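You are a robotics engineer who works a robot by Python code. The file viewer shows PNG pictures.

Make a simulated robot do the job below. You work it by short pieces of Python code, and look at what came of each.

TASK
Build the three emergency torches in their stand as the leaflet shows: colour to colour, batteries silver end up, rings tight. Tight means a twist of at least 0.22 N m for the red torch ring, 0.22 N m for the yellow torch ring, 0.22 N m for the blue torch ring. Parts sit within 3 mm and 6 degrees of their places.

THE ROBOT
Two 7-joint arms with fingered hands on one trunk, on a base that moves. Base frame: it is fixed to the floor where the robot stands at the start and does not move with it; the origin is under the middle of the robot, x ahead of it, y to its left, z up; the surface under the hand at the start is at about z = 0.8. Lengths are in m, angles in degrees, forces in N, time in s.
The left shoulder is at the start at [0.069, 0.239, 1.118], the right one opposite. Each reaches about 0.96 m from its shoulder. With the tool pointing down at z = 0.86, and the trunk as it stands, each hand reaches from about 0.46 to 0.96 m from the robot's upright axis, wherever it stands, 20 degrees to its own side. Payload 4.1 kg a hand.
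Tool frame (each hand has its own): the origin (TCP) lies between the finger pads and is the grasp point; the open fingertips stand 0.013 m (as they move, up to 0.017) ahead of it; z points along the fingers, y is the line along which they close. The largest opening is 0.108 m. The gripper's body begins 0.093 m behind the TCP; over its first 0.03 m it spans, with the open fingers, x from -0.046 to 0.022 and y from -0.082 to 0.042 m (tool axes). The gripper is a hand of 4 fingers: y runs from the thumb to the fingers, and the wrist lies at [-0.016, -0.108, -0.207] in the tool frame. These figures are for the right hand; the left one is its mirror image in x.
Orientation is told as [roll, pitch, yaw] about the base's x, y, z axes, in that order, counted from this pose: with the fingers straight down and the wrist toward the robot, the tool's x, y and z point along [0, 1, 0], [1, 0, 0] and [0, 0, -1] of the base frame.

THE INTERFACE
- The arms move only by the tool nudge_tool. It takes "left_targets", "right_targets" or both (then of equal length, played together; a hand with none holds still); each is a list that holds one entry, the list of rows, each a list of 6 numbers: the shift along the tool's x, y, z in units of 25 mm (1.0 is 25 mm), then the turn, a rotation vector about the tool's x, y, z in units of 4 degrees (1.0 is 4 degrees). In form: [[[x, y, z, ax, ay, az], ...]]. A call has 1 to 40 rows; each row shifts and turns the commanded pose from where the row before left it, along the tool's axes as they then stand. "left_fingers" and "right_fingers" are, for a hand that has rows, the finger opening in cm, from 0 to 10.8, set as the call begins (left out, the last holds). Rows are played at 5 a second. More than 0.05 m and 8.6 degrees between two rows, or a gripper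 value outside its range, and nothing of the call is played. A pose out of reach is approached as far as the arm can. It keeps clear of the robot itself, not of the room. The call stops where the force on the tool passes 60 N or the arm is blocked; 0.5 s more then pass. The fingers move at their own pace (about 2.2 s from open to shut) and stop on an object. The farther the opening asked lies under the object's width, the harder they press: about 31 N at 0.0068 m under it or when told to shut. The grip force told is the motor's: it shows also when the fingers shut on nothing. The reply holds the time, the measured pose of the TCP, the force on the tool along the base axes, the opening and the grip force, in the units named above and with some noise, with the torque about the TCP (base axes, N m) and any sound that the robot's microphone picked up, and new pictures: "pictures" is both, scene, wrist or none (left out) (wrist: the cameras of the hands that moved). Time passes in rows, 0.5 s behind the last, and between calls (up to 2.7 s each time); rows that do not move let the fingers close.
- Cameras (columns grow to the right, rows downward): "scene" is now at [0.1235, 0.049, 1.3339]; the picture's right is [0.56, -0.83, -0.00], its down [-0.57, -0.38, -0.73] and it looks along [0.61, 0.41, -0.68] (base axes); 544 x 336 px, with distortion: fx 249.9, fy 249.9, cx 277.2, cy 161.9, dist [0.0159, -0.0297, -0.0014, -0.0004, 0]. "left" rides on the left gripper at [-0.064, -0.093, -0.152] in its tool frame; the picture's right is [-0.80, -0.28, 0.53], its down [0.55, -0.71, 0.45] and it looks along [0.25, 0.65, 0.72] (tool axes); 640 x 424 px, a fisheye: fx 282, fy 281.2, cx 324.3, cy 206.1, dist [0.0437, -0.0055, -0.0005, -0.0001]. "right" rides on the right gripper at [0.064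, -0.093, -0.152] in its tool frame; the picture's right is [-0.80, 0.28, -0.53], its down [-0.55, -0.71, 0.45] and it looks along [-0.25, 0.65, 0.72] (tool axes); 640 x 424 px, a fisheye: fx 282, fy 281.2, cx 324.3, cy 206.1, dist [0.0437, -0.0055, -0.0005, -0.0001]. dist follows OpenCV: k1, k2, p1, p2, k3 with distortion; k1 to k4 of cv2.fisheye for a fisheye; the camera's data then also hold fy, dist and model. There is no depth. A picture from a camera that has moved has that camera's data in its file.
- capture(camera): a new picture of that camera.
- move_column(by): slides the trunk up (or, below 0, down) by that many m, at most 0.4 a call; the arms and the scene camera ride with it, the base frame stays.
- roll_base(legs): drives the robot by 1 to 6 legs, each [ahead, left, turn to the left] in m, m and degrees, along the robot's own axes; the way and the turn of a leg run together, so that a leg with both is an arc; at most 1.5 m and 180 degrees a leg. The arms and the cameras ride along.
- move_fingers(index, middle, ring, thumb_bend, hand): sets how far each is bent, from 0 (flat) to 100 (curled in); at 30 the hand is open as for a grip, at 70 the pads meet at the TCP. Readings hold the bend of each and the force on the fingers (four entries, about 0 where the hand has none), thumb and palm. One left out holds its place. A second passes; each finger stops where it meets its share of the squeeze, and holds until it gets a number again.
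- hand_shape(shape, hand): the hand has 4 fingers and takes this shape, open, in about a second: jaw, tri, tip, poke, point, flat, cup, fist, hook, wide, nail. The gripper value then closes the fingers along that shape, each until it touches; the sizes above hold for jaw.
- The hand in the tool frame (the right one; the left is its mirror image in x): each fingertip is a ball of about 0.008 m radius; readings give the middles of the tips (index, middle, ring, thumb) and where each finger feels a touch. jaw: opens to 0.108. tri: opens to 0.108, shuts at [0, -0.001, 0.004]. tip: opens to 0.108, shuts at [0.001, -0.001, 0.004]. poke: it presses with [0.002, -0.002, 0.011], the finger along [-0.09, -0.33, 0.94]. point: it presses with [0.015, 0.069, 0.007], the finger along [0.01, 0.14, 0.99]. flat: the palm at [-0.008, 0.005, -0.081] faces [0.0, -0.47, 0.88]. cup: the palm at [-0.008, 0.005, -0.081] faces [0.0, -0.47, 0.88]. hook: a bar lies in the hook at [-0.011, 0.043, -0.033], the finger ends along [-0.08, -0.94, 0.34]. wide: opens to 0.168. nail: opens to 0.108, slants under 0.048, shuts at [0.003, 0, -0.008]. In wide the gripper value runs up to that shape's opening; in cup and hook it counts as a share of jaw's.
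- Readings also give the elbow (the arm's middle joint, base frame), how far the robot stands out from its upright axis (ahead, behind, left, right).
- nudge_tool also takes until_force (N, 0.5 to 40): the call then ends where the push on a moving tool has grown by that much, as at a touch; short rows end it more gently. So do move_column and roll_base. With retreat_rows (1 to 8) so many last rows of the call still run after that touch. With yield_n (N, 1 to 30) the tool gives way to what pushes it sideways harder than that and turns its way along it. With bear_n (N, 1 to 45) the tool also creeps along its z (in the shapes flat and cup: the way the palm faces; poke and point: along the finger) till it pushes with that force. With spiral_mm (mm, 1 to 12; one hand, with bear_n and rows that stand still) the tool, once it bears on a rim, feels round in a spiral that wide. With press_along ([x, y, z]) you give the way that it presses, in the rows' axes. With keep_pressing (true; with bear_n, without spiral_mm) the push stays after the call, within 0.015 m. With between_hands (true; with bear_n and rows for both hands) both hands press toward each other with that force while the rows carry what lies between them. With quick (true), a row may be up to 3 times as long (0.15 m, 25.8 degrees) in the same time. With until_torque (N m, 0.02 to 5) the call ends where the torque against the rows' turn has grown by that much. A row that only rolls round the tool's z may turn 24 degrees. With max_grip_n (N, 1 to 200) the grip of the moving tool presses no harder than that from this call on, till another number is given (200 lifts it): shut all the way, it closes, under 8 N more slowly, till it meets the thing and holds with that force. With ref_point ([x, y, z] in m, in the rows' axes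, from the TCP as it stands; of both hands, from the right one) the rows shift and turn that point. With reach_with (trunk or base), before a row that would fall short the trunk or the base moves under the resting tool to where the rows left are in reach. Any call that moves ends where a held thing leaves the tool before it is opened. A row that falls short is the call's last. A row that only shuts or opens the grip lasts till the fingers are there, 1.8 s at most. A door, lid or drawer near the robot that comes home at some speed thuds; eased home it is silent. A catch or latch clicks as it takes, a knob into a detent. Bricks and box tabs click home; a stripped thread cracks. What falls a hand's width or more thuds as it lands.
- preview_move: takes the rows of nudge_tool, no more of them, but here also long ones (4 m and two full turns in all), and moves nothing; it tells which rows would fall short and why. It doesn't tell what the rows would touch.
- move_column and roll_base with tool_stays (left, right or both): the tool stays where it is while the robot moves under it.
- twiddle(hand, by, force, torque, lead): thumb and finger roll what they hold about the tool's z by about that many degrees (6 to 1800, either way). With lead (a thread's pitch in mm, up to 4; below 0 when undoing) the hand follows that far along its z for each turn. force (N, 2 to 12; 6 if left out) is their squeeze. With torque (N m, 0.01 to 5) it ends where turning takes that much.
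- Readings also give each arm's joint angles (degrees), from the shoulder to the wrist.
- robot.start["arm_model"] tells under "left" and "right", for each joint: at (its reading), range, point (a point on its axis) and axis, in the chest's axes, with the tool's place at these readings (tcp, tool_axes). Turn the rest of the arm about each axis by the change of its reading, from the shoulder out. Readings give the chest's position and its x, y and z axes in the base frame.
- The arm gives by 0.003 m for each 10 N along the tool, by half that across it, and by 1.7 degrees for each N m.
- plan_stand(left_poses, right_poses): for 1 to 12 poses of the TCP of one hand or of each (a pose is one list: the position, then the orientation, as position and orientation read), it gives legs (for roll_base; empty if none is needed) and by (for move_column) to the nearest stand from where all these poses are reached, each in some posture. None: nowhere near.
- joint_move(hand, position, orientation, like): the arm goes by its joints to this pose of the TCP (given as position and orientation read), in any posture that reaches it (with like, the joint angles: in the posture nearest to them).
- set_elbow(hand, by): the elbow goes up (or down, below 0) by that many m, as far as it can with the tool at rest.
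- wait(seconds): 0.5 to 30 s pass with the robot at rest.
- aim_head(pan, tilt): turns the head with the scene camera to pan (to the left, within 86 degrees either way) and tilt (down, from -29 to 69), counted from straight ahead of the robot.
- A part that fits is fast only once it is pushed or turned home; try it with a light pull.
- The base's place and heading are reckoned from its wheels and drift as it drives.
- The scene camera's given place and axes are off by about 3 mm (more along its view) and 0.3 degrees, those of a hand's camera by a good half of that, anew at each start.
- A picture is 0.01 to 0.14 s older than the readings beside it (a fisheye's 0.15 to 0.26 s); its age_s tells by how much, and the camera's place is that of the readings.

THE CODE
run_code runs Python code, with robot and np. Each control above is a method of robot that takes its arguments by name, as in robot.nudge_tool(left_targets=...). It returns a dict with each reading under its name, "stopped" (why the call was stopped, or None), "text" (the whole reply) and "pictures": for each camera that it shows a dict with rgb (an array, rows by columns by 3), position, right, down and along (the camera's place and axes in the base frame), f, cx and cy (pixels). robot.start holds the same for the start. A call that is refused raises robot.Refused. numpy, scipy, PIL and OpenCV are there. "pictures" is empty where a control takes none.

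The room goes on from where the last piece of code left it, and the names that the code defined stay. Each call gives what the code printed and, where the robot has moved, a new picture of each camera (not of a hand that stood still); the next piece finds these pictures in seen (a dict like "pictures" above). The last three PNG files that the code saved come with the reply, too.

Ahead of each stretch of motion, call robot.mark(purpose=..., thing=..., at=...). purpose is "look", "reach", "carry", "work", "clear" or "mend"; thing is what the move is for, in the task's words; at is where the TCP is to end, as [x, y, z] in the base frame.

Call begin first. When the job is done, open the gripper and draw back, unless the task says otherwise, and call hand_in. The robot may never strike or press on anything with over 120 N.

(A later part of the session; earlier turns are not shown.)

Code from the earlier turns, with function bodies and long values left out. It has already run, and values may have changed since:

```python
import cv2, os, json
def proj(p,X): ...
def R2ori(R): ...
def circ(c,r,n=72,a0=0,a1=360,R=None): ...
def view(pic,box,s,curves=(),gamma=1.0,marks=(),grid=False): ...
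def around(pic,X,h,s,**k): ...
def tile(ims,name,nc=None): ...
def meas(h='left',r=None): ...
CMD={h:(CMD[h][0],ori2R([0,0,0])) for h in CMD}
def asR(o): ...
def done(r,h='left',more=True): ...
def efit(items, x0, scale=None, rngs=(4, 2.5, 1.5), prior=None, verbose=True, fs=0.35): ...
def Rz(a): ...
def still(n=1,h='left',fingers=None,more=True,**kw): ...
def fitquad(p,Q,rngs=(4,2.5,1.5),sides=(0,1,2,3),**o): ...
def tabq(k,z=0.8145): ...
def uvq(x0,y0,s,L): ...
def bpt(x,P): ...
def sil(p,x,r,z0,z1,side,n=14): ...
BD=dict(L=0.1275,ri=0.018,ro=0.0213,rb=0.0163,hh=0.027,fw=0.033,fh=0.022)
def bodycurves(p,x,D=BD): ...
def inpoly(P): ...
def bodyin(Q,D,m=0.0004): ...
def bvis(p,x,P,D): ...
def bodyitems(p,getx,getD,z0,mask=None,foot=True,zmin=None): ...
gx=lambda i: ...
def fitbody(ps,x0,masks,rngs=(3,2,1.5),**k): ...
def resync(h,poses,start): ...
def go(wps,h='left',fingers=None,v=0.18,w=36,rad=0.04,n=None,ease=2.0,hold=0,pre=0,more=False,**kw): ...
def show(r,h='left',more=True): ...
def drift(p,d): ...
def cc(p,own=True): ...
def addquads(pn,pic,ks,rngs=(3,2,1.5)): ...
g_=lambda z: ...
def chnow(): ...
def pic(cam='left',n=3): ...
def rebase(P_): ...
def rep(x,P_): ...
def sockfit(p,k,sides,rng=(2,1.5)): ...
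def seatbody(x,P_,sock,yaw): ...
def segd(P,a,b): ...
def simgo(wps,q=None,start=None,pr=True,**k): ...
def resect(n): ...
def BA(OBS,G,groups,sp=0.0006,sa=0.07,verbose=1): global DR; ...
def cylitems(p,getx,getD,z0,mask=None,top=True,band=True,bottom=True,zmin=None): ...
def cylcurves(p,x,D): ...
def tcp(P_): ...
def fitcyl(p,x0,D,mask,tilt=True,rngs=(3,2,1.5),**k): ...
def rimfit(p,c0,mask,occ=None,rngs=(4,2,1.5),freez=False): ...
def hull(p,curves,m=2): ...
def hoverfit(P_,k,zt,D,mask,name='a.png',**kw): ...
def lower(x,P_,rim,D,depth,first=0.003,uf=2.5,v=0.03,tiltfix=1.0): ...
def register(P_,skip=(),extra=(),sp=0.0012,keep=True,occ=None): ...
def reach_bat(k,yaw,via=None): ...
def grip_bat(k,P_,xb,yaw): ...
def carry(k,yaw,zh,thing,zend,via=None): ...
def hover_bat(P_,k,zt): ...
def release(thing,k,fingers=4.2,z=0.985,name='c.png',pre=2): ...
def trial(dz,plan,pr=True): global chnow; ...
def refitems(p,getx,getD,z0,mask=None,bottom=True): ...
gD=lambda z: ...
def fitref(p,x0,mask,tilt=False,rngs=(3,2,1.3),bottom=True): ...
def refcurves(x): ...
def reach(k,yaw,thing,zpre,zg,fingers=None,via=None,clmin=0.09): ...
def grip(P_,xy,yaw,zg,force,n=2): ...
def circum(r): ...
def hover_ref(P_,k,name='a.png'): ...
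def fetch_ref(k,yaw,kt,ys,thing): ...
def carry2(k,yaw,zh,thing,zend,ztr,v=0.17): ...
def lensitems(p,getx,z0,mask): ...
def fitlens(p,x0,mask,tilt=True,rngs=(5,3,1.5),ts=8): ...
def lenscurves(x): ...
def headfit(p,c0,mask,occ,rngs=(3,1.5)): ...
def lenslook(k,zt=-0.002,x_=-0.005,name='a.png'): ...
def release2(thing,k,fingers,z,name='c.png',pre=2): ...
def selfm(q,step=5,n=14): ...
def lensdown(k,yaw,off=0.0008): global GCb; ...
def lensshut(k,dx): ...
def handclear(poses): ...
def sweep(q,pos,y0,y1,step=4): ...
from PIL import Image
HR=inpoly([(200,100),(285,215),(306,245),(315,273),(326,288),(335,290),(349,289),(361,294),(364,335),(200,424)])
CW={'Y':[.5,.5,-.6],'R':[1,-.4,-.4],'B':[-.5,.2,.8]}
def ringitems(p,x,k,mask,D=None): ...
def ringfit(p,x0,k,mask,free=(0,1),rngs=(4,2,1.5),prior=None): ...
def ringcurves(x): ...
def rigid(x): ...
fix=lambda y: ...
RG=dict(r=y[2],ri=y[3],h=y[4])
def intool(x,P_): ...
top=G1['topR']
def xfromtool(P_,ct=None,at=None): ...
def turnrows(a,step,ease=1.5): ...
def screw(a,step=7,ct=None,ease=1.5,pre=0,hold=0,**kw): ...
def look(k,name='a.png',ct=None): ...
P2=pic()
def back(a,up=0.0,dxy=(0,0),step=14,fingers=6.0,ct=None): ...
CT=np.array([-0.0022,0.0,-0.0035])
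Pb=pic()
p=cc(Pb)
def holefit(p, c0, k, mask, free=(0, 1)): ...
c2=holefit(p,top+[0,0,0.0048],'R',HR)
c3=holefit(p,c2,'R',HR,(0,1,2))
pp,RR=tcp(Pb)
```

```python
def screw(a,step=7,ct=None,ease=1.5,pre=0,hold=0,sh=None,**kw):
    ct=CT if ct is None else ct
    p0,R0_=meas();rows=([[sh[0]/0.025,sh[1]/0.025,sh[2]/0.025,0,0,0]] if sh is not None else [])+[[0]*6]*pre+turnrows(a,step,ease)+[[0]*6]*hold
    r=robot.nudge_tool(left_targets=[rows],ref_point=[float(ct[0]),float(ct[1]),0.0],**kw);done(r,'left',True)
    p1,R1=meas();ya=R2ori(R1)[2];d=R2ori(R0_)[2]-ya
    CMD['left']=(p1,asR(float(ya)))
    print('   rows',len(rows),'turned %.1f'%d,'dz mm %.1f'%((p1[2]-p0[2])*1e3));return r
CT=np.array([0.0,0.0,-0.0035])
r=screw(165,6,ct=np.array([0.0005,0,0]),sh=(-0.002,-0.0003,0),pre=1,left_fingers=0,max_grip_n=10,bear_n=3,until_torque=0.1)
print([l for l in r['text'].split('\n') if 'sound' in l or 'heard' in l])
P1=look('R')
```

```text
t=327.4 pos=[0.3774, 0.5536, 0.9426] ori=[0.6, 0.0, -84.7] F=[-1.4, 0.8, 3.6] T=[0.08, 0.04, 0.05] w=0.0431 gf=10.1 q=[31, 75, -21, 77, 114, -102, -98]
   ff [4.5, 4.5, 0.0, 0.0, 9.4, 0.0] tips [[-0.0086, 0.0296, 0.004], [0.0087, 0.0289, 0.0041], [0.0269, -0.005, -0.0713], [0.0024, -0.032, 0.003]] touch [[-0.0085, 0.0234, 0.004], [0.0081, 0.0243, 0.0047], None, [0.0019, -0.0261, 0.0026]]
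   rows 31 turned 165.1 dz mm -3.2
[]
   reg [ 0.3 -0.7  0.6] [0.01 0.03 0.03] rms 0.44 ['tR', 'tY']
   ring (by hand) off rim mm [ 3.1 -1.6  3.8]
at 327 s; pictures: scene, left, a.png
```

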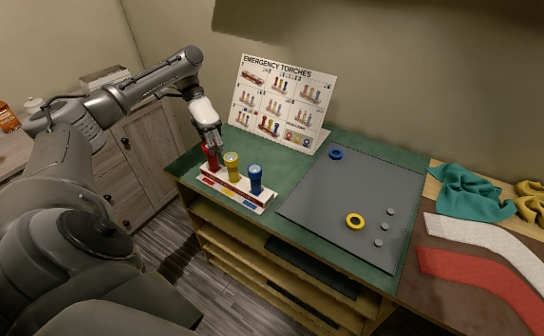

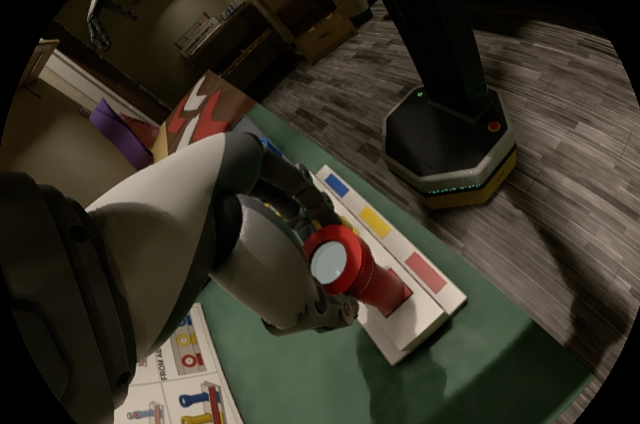

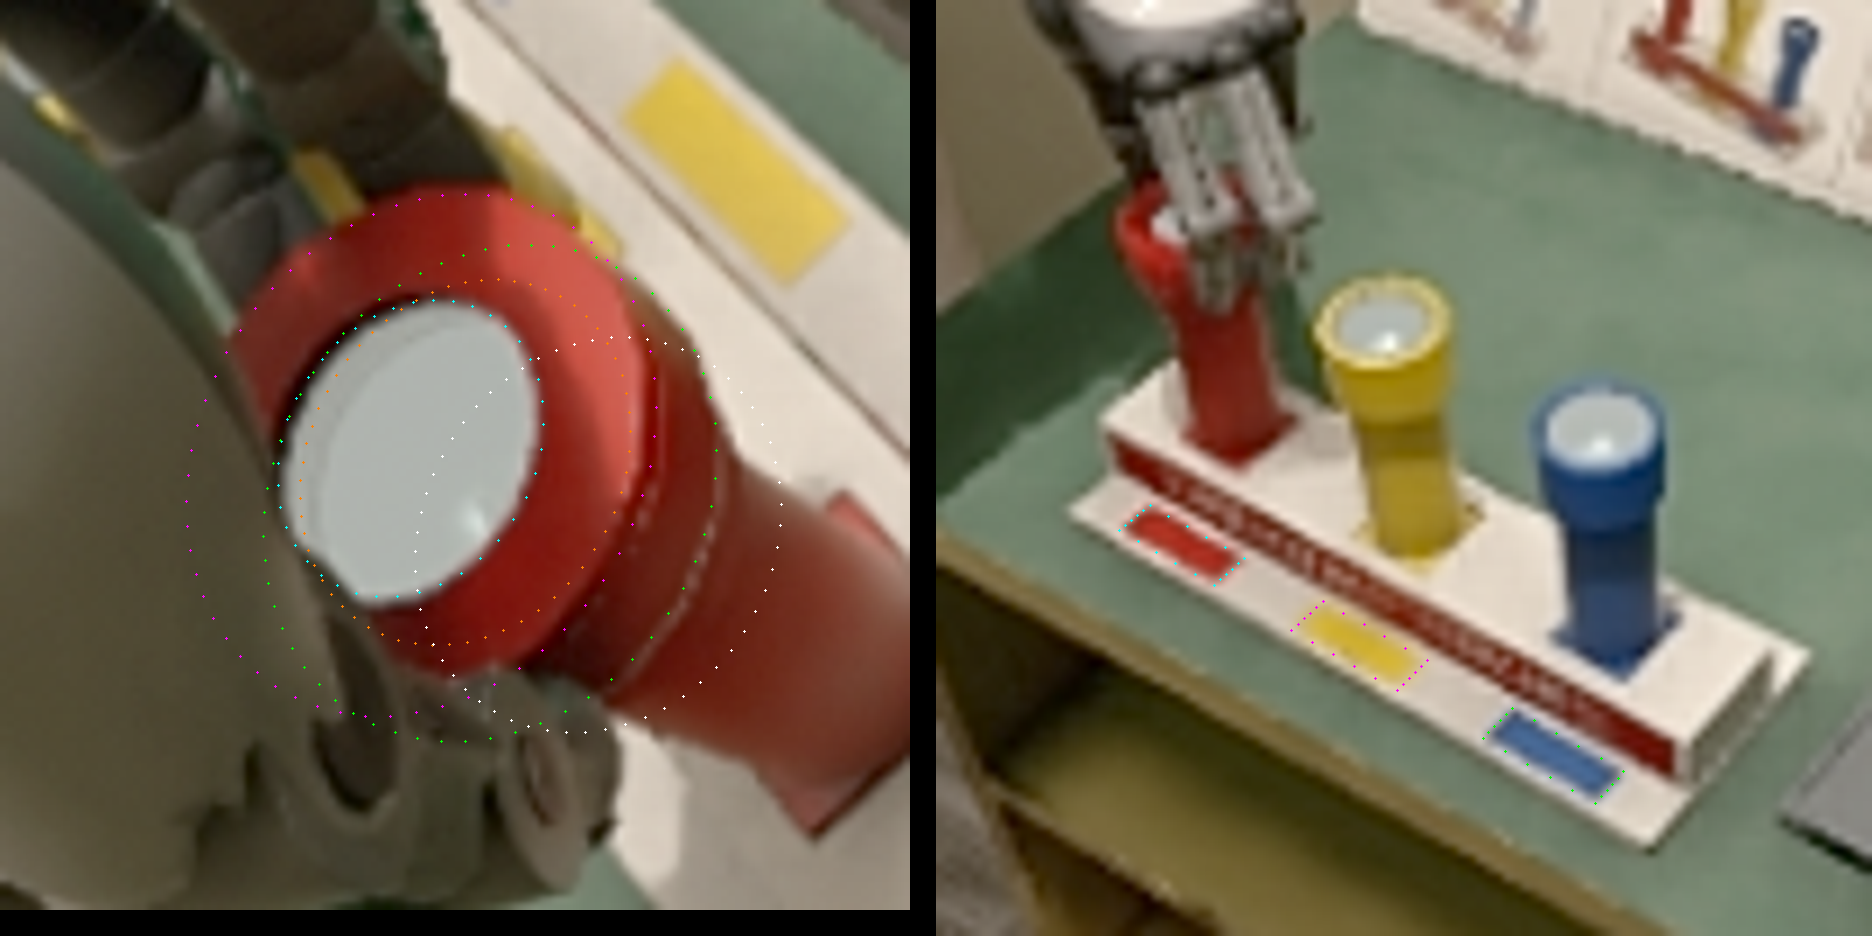

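```python
def enh(P_,box,s,ch=None,g=0.6):
    x0,y0,x1,y1=box;a=P_['rgb'][y0:y1,x0:x1].astype(float)
    a=a[...,0] if ch is None else a@np.array(ch)
    a=cv2.resize(a,None,fx=s,fy=s,interpolation=cv2.INTER_CUBIC);b=a-cv2.GaussianBlur(a,(0,0),3*s)
    return Image.fromarray(np.clip(128+b*9,0,255).astype(np.uint8)).convert('RGB')
box=(295,215,405,325)
tile([enh(P2,box,6,[.4,.4,.2]),enh(Pb,box,6,[.4,.4,.2]),enh(P1,box,6,[.4,.4,.2]),view(P2,box,6),view(Pb,box,6),view(P1,box,6)],'a.png',3)
for nm,P_x in (('P2',P2),('Pb',Pb),('P1',P1)):
    a=P_x['rgb'][230:290,305:360].astype(float);w=np.clip((a[...,1]-25)/(np.median(a[25:35,20:30,1])-25),0,1)
    w[(np.indices(w.shape)[1]+305)<309]=0
    m=cv2.connectedComponents((w>0.5).astype(np.uint8))[1];m=m==m[30,26];m=cv2.dilate(m.astype(np.uint8),np.ones((3,3)))>0
    w*=m;I=np.indices(w.shape);cy,cx=(I*w).sum((1,2))/w.sum();print(nm,'white area',w.sum().round(0),'centre',(cx+305).round(2),(cy+230).round(2))
print(BD)
```

```text
P2 white area 1106.0 centre 334.9 260.62
Pb white area 1158.0 centre 330.95 260.76
P1 white area 1110.0 centre 328.65 262.09
{'L': np.float64(0.12845936608722347), 'ri': np.float64(0.018016147635055275), 'ro': np.float64(0.02147399347995703), 'rb': np.float64(0.016403629220188964), 'hh': 0.027, 'fw': np.float64(0.03350097095247183), 'fh': np.float64(0.02735657695711437)}
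at 327 s; pictures: a.png
```

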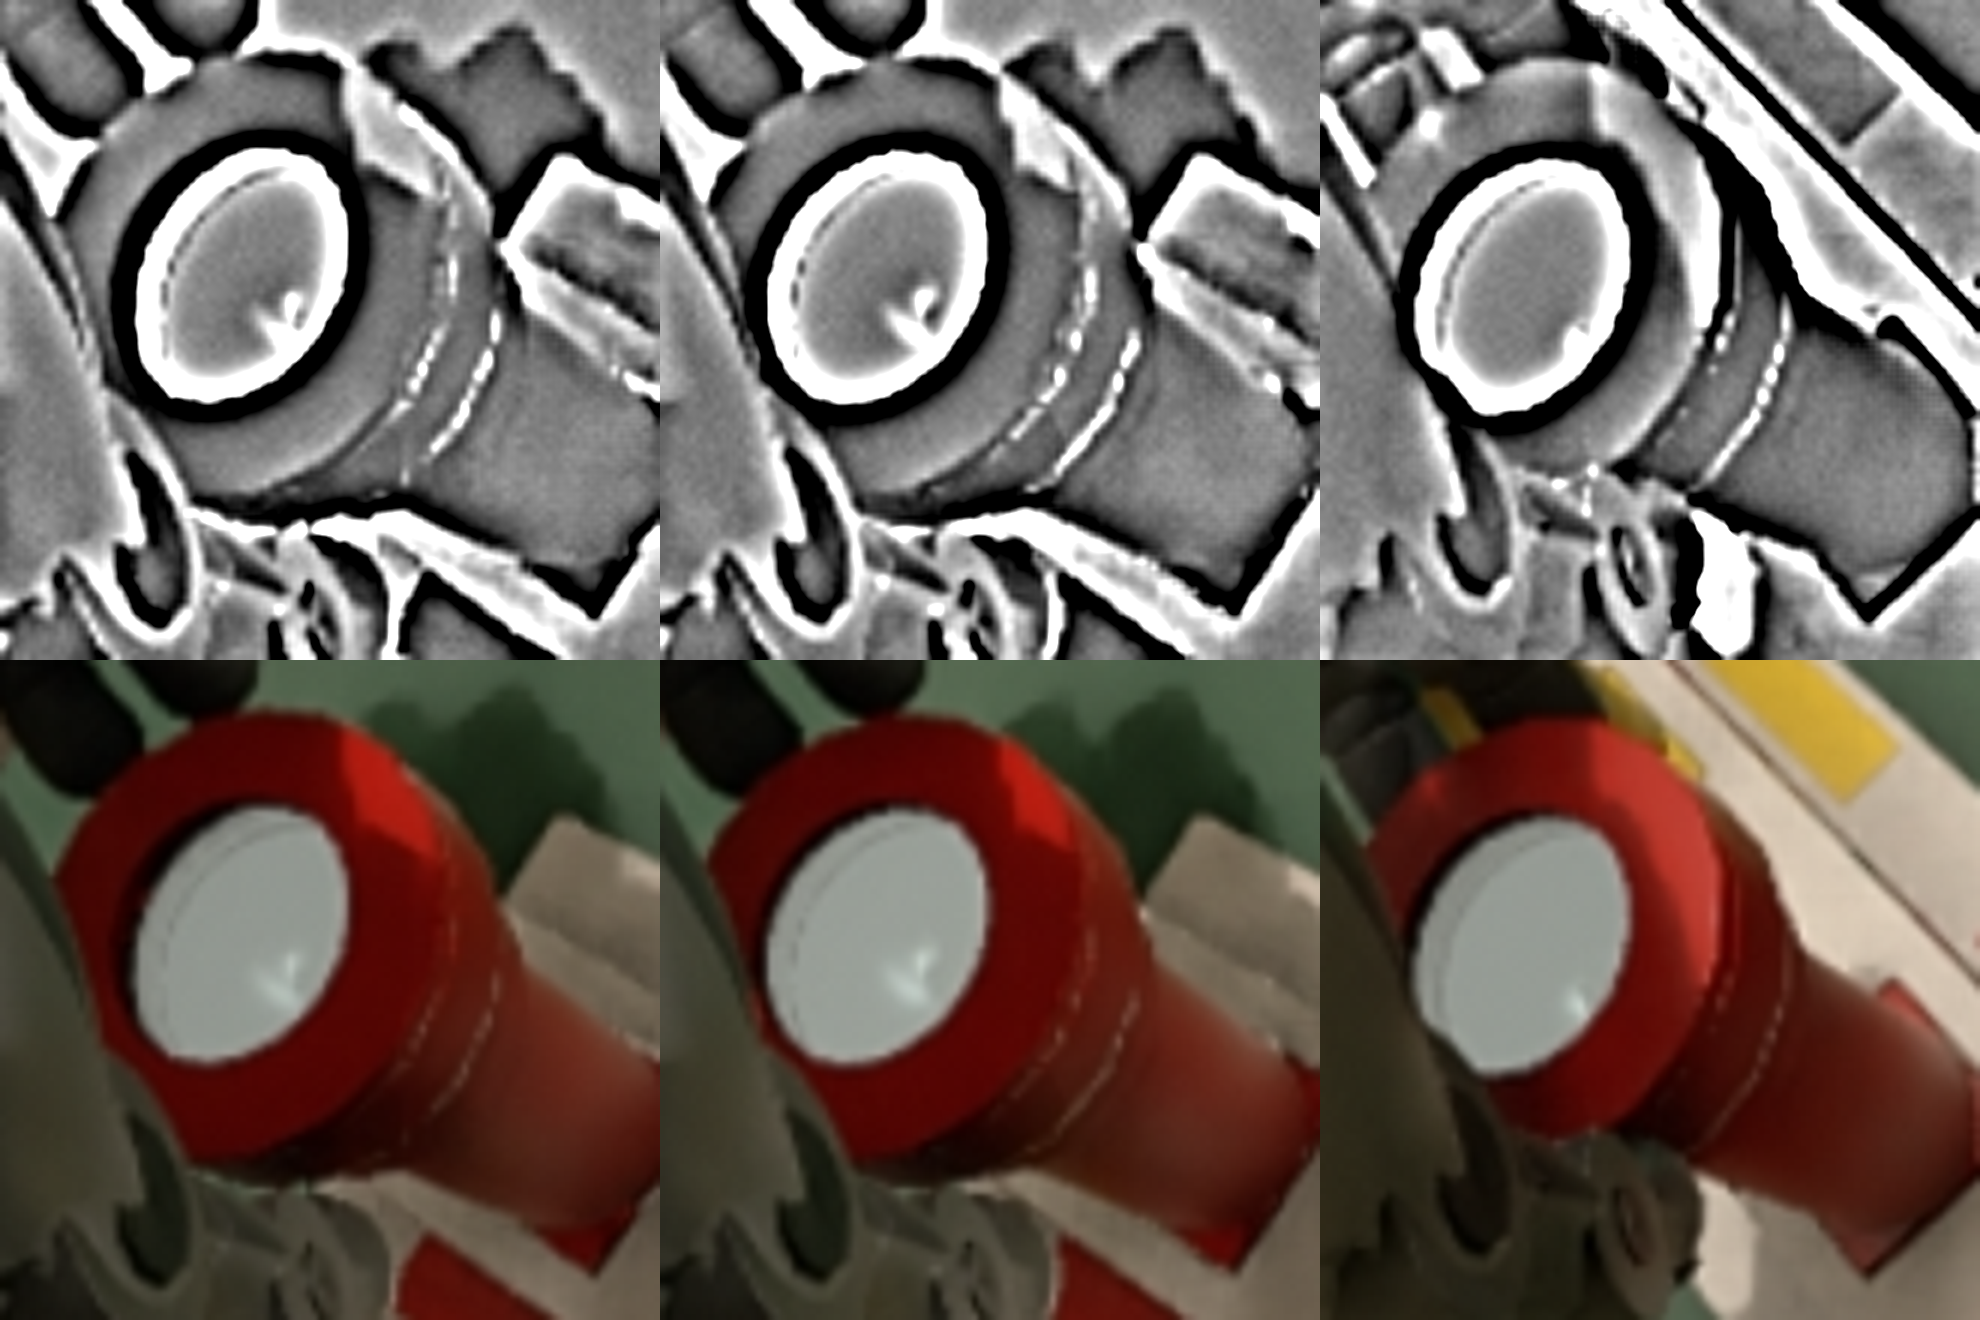

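```python
CT=np.array([0.0005,0.0,-0.0035])
r=back(175,0.0025,(-0.0005,0.001))
Pb2=pic()
r=screw(175,8,ct=np.array([0.0012,0,0]),pre=1,left_fingers=0,max_grip_n=10,bear_n=3,until_torque=0.1)
P1b=look('R')
tile([view(P2,box,6),view(Pb,box,6),view(Pb2,box,6),view(P1,box,6),view(P1b,box,6)],'b.png',3)
```

```text
t=331.9 pos=[0.3779, 0.5534, 0.9436] ori=[-0.2, -0.4, 90.6] F=[0.7, -0.2, -0.4] T=[-0.03, 0.01, -0.03] w=0.0604 gf=0.1 q=[12, 77, -23, 120, 38, -98, 107]
t=338.6 pos=[0.3746, 0.5543, 0.9402] ori=[0.0, 0.1, -84.6] F=[0.4, 0.4, 3.4] T=[-0.04, 0.01, 0.05] w=0.0435 gf=9.8 q=[30, 74, -21, 77, 114, -103, -98]
   ff [4.4, 5.3, 0.0, 0.0, 9.3, 0.0] tips [[-0.0097, 0.0291, 0.0038], [0.0086, 0.0294, 0.0036], [0.0267, -0.0044, -0.0712], [0.0024, -0.0311, 0.0029]] touch [[-0.0083, 0.0236, 0.0033], [0.0078, 0.024, 0.0038], None, [0.0022, -0.0258, 0.0025]]
   rows 25 turned 175.2 dz mm -3.4
   reg [ 0.2 -0.8  1.5] [-0.    0.04  0.03] rms 0.52 ['tR', 'tY']
   ring (by hand) off rim mm [ 1.  -0.7  2. ]
at 339 s; pictures: scene, a.png, b.png
```

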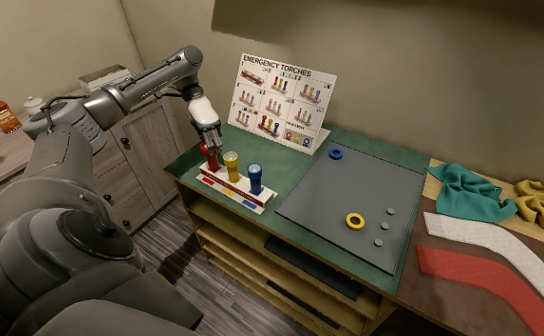

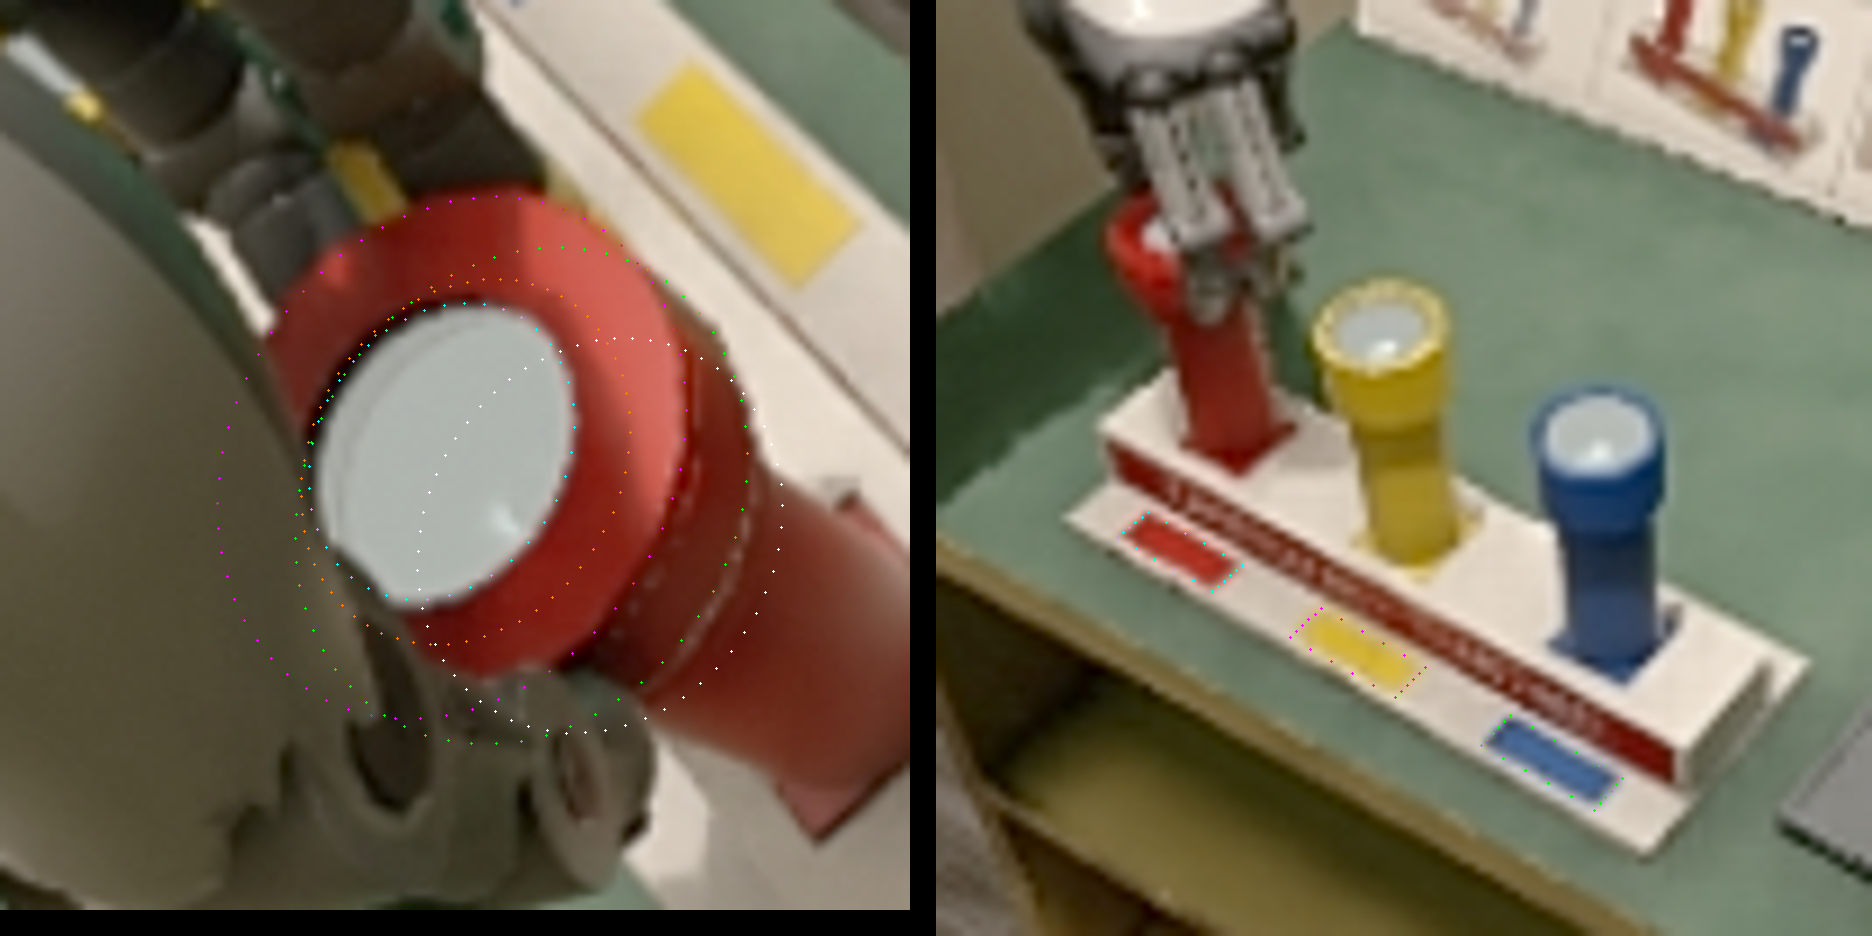

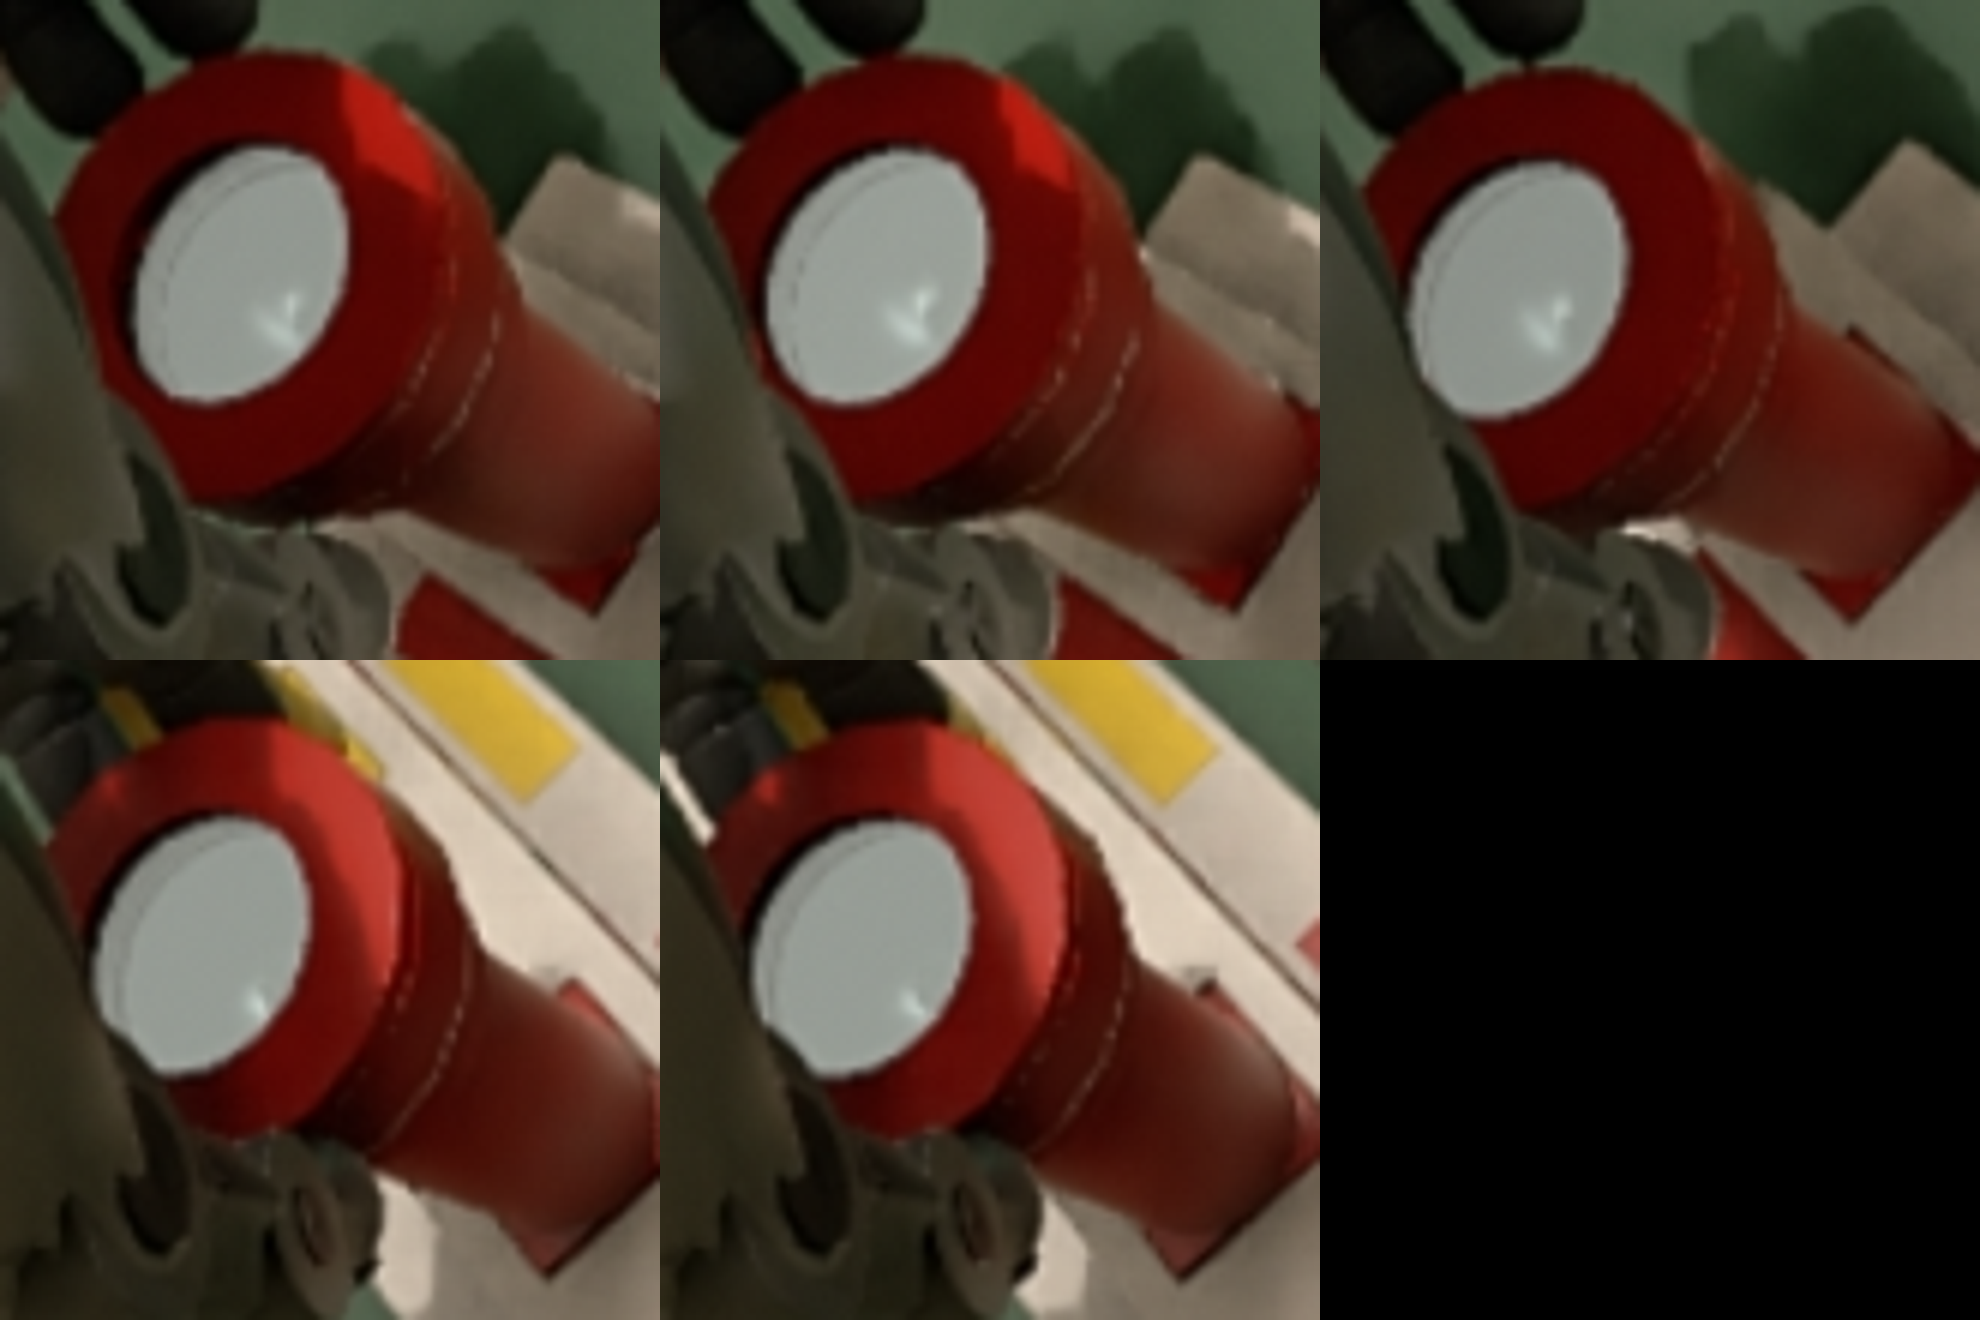

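```python
r=back(170,0.003,(0,0.0003))
Pb3=pic()
r=screw(170,6,ct=np.array([0.0012,0,0]),pre=1,left_fingers=0,max_grip_n=10,bear_n=3,until_torque=0.1)
P1c=look('R')
tile([view(Pb,box,6),view(Pb2,box,6),view(Pb3,box,6),view(P1,box,6),view(P1b,box,6),view(P1c,box,6)],'b.png',3)
```

```text
t=343.1 pos=[0.3761, 0.5547, 0.9447] ori=[-0.4, -0.3, 85.7] F=[-0.4, -0.4, 0.7] T=[0.0, 0.02, 0.0] w=0.0604 gf=0.0 q=[9, 78, -22, 121, 37, -93, 103]
t=349.1 pos=[0.3752, 0.5536, 0.9417] ori=[0.4, -0.4, -22.9] F=[1.6, 0.8, 2.6] T=[-0.03, -0.01, 0.07] w=0.0448 gf=10.3 q=[3, 92, -13, 100, 115, -49, -45]
   STOP stopped in row 21 (left hand): the torque grew by the amount asked; the commanded pose is now the measured one
   ff [4.4, 5.3, 0.1, 0.0, 9.5, 0.0] tips [[-0.0086, 0.0294, 0.0046], [0.0088, 0.03, 0.0042], [0.0269, -0.0036, -0.0709], [0.0026, -0.031, 0.0033]] touch [[-0.0067, 0.0233, 0.0039], [0.0089, 0.0247, 0.0043], None, [0.0026, -0.0253, 0.003]]
   rows 31 turned 108.6 dz mm -3.0
   reg [0.3 0.  1.9] [-0.01 -0.    0.04] rms 0.28 ['ringB', 'ringY', 'tB', 'tR', 'tY', 'topY']
   ring (by hand) off rim mm [-0.1  0.4  3.1]
at 349 s; pictures: scene, left, a.png, b.png
```

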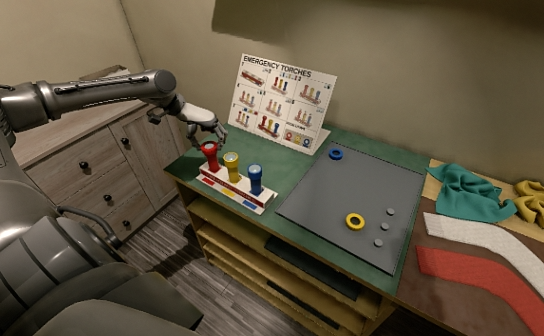

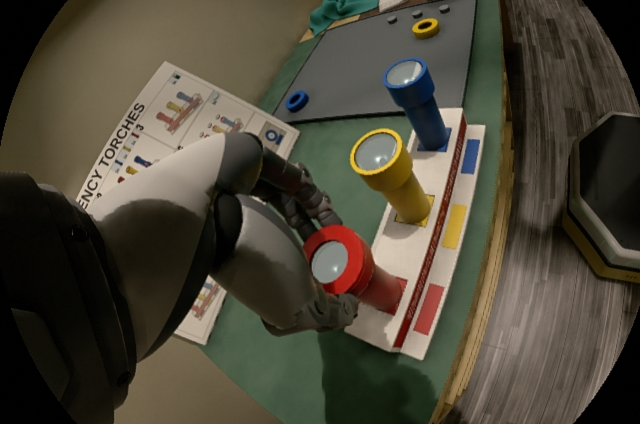

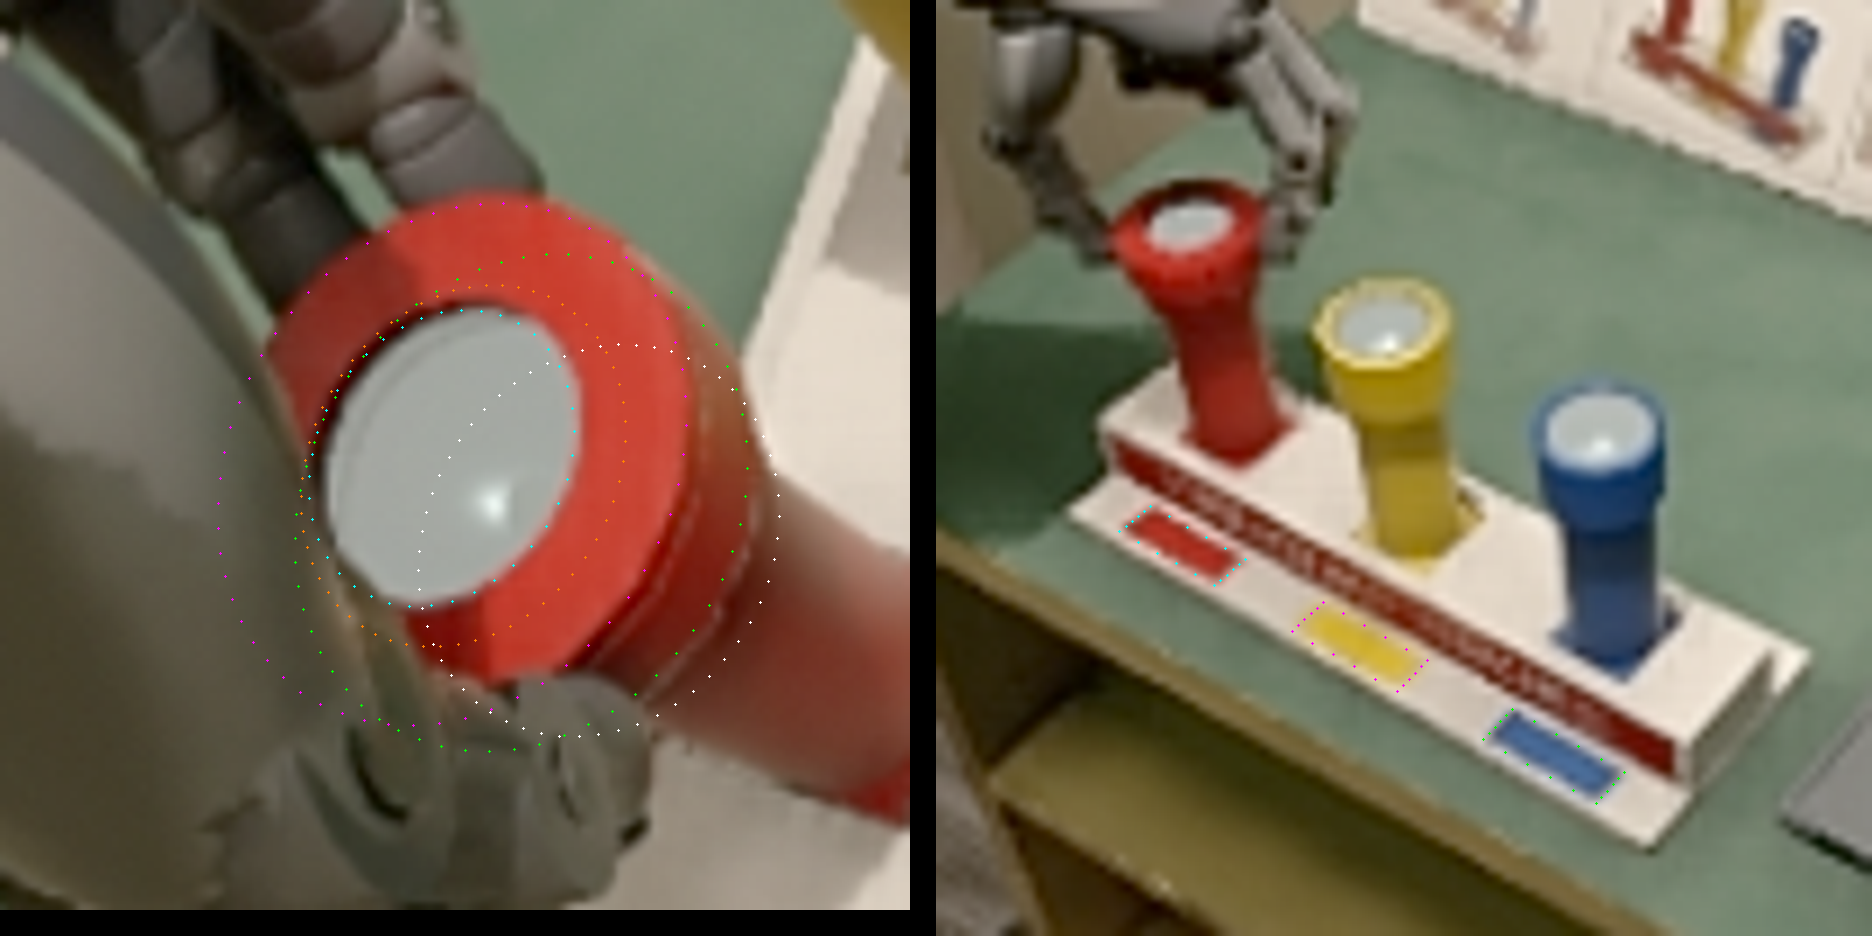

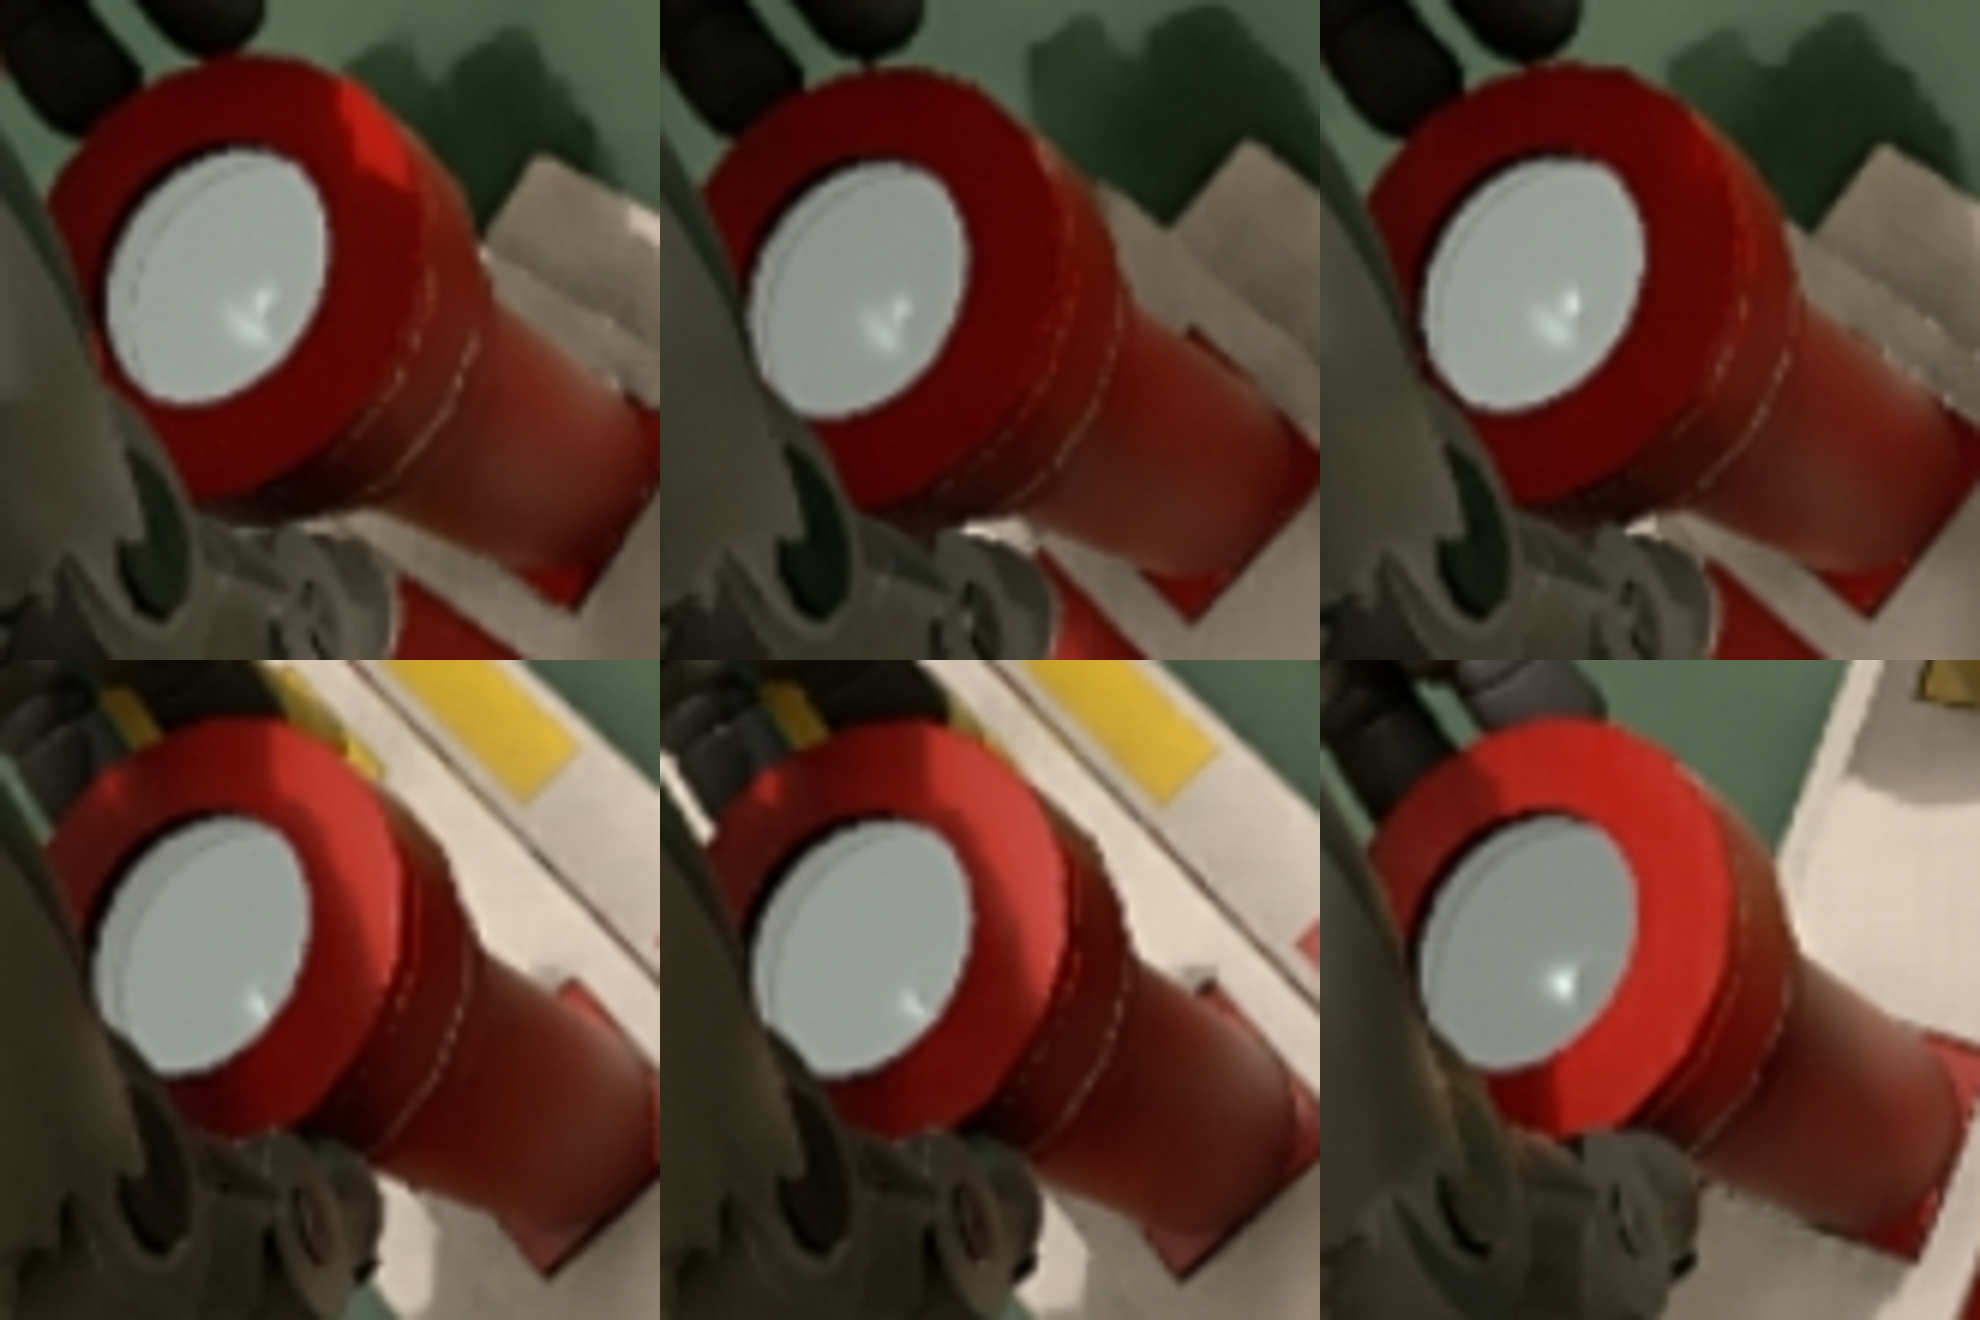

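```python
r=screw(10,2,ct=np.array([0.0,0,0]),ease=1,pre=1,hold=2,left_fingers=0,max_grip_n=16,bear_n=4,until_torque=0.27)
print(r['text'])
P1d=look('R')
```

```text
t=353.0 pos=[0.3754, 0.5537, 0.9412] ori=[0.6, -0.5, -32.0] F=[0.5, 2.4, 4.1] T=[0.0, -0.06, 0.26] w=0.0434 gf=15.5 q=[7, 88, -13, 96, 117, -58, -55]
   ff [6.9, 8.6, 0.1, 0.1, 16.8, 0.0] tips [[-0.0101, 0.0289, 0.0033], [0.0088, 0.03, 0.0042], [0.0269, -0.0036, -0.0709], [0.0026, -0.031, 0.0033]] touch [[-0.0083, 0.0241, 0.0041], [0.0089, 0.0247, 0.0034], None, [0.0033, -0.0246, 0.0025]]
   extra {'left_mean force': [0.59, 0.82, 4.34]}
   rows 9 turned 9.1 dz mm -0.5
time: 353.0
left_position: [0.3754, 0.5537, 0.9412]
left_orientation: [0.6, -0.5, -32.0]
left_force: [0.5, 2.4, 4.1]
left_mean force: [0.59, 0.82, 4.34]
left_wrist_torque: [0.0, -0.06, 0.26]
left_grip_width: 0.0434
left_gripper_force: 15.5
left_shape: tri
left_bend: [54.0, 54.0, 100.0, 55.0]
left_finger forces: [6.9, 8.6, 0.1, 0.1, 16.8, 0.0]
left_fingertips: [[-0.0101, 0.0289, 0.0033], [0.0088, 0.03, 0.0042], [0.0269, -0.0036, -0.0709], [0.0026, -0.031, 0.0033]]
left_touch: [[-0.0083, 0.0241, 0.0041], [0.0089, 0.0247, 0.0034], -, [0.0033, -0.0246, 0.0025]]
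left_joint angles: [6.7, 88.1, -12.8, 95.8, 117.0, -58.3, -54.6]
left_elbow: [-0.0103, 0.4667, 1.22]
right_position: [0.7075, -0.1945, 1.2099]
right_orientation: [0.0, 0.0, 55.6]
right_force: [0.3, 0.3, 0.3]
right_mean force: [-0.14, -0.14, 0.03]
right_wrist_torque: [0.0, -0.01, 0.02]
right_grip_width: 0.1078
right_gripper_force: 0.1
right_shape: jaw
right_bend: [30.0, 30.0, 30.0, 30.0]
right_finger forces: [0.0, 0.0, 0.1, 0.1, 0.0, 0.1]
right_fingertips: [[0.0084, 0.0605, 0.0044], [-0.0102, 0.062, 0.0041], [-0.0283, 0.0619, -0.0001], [-0.0068, -0.0606, 0.0014]]
right_joint angles: [71.5, 84.5, -43.5, 128.6, 93.2, -69.4, 30.9]
right_elbow: [0.5385, -0.6035, 1.3206]
left joints allow a turn about the tool's z of: [140.0, -30.0]
trunk travel left (down, up): [-0.74, 0.2]
robot x, y, heading: [0.096, -0.155, 20.7]
stands out: [0.641, 0.289, 0.715, 0.642]
chest position: [0.0982, -0.1541, 1.2342]
chest axes: [[0.9363, 0.3512, -0.0027], [-0.3512, 0.9363, -0.0005], [0.0023, 0.0014, 1.0]]
head pan, tilt: [33.8, 42.9]
   reg [0.4 0.1 1.2] [ 0.03  0.01 -0.  ] rms 0.55 ['ringY', 'tB', 'tR', 'tY', 'topY']
   ring (by hand) off rim mm [0.5 0.4 2.6]
at 353 s; pictures: scene, left, a.png
```

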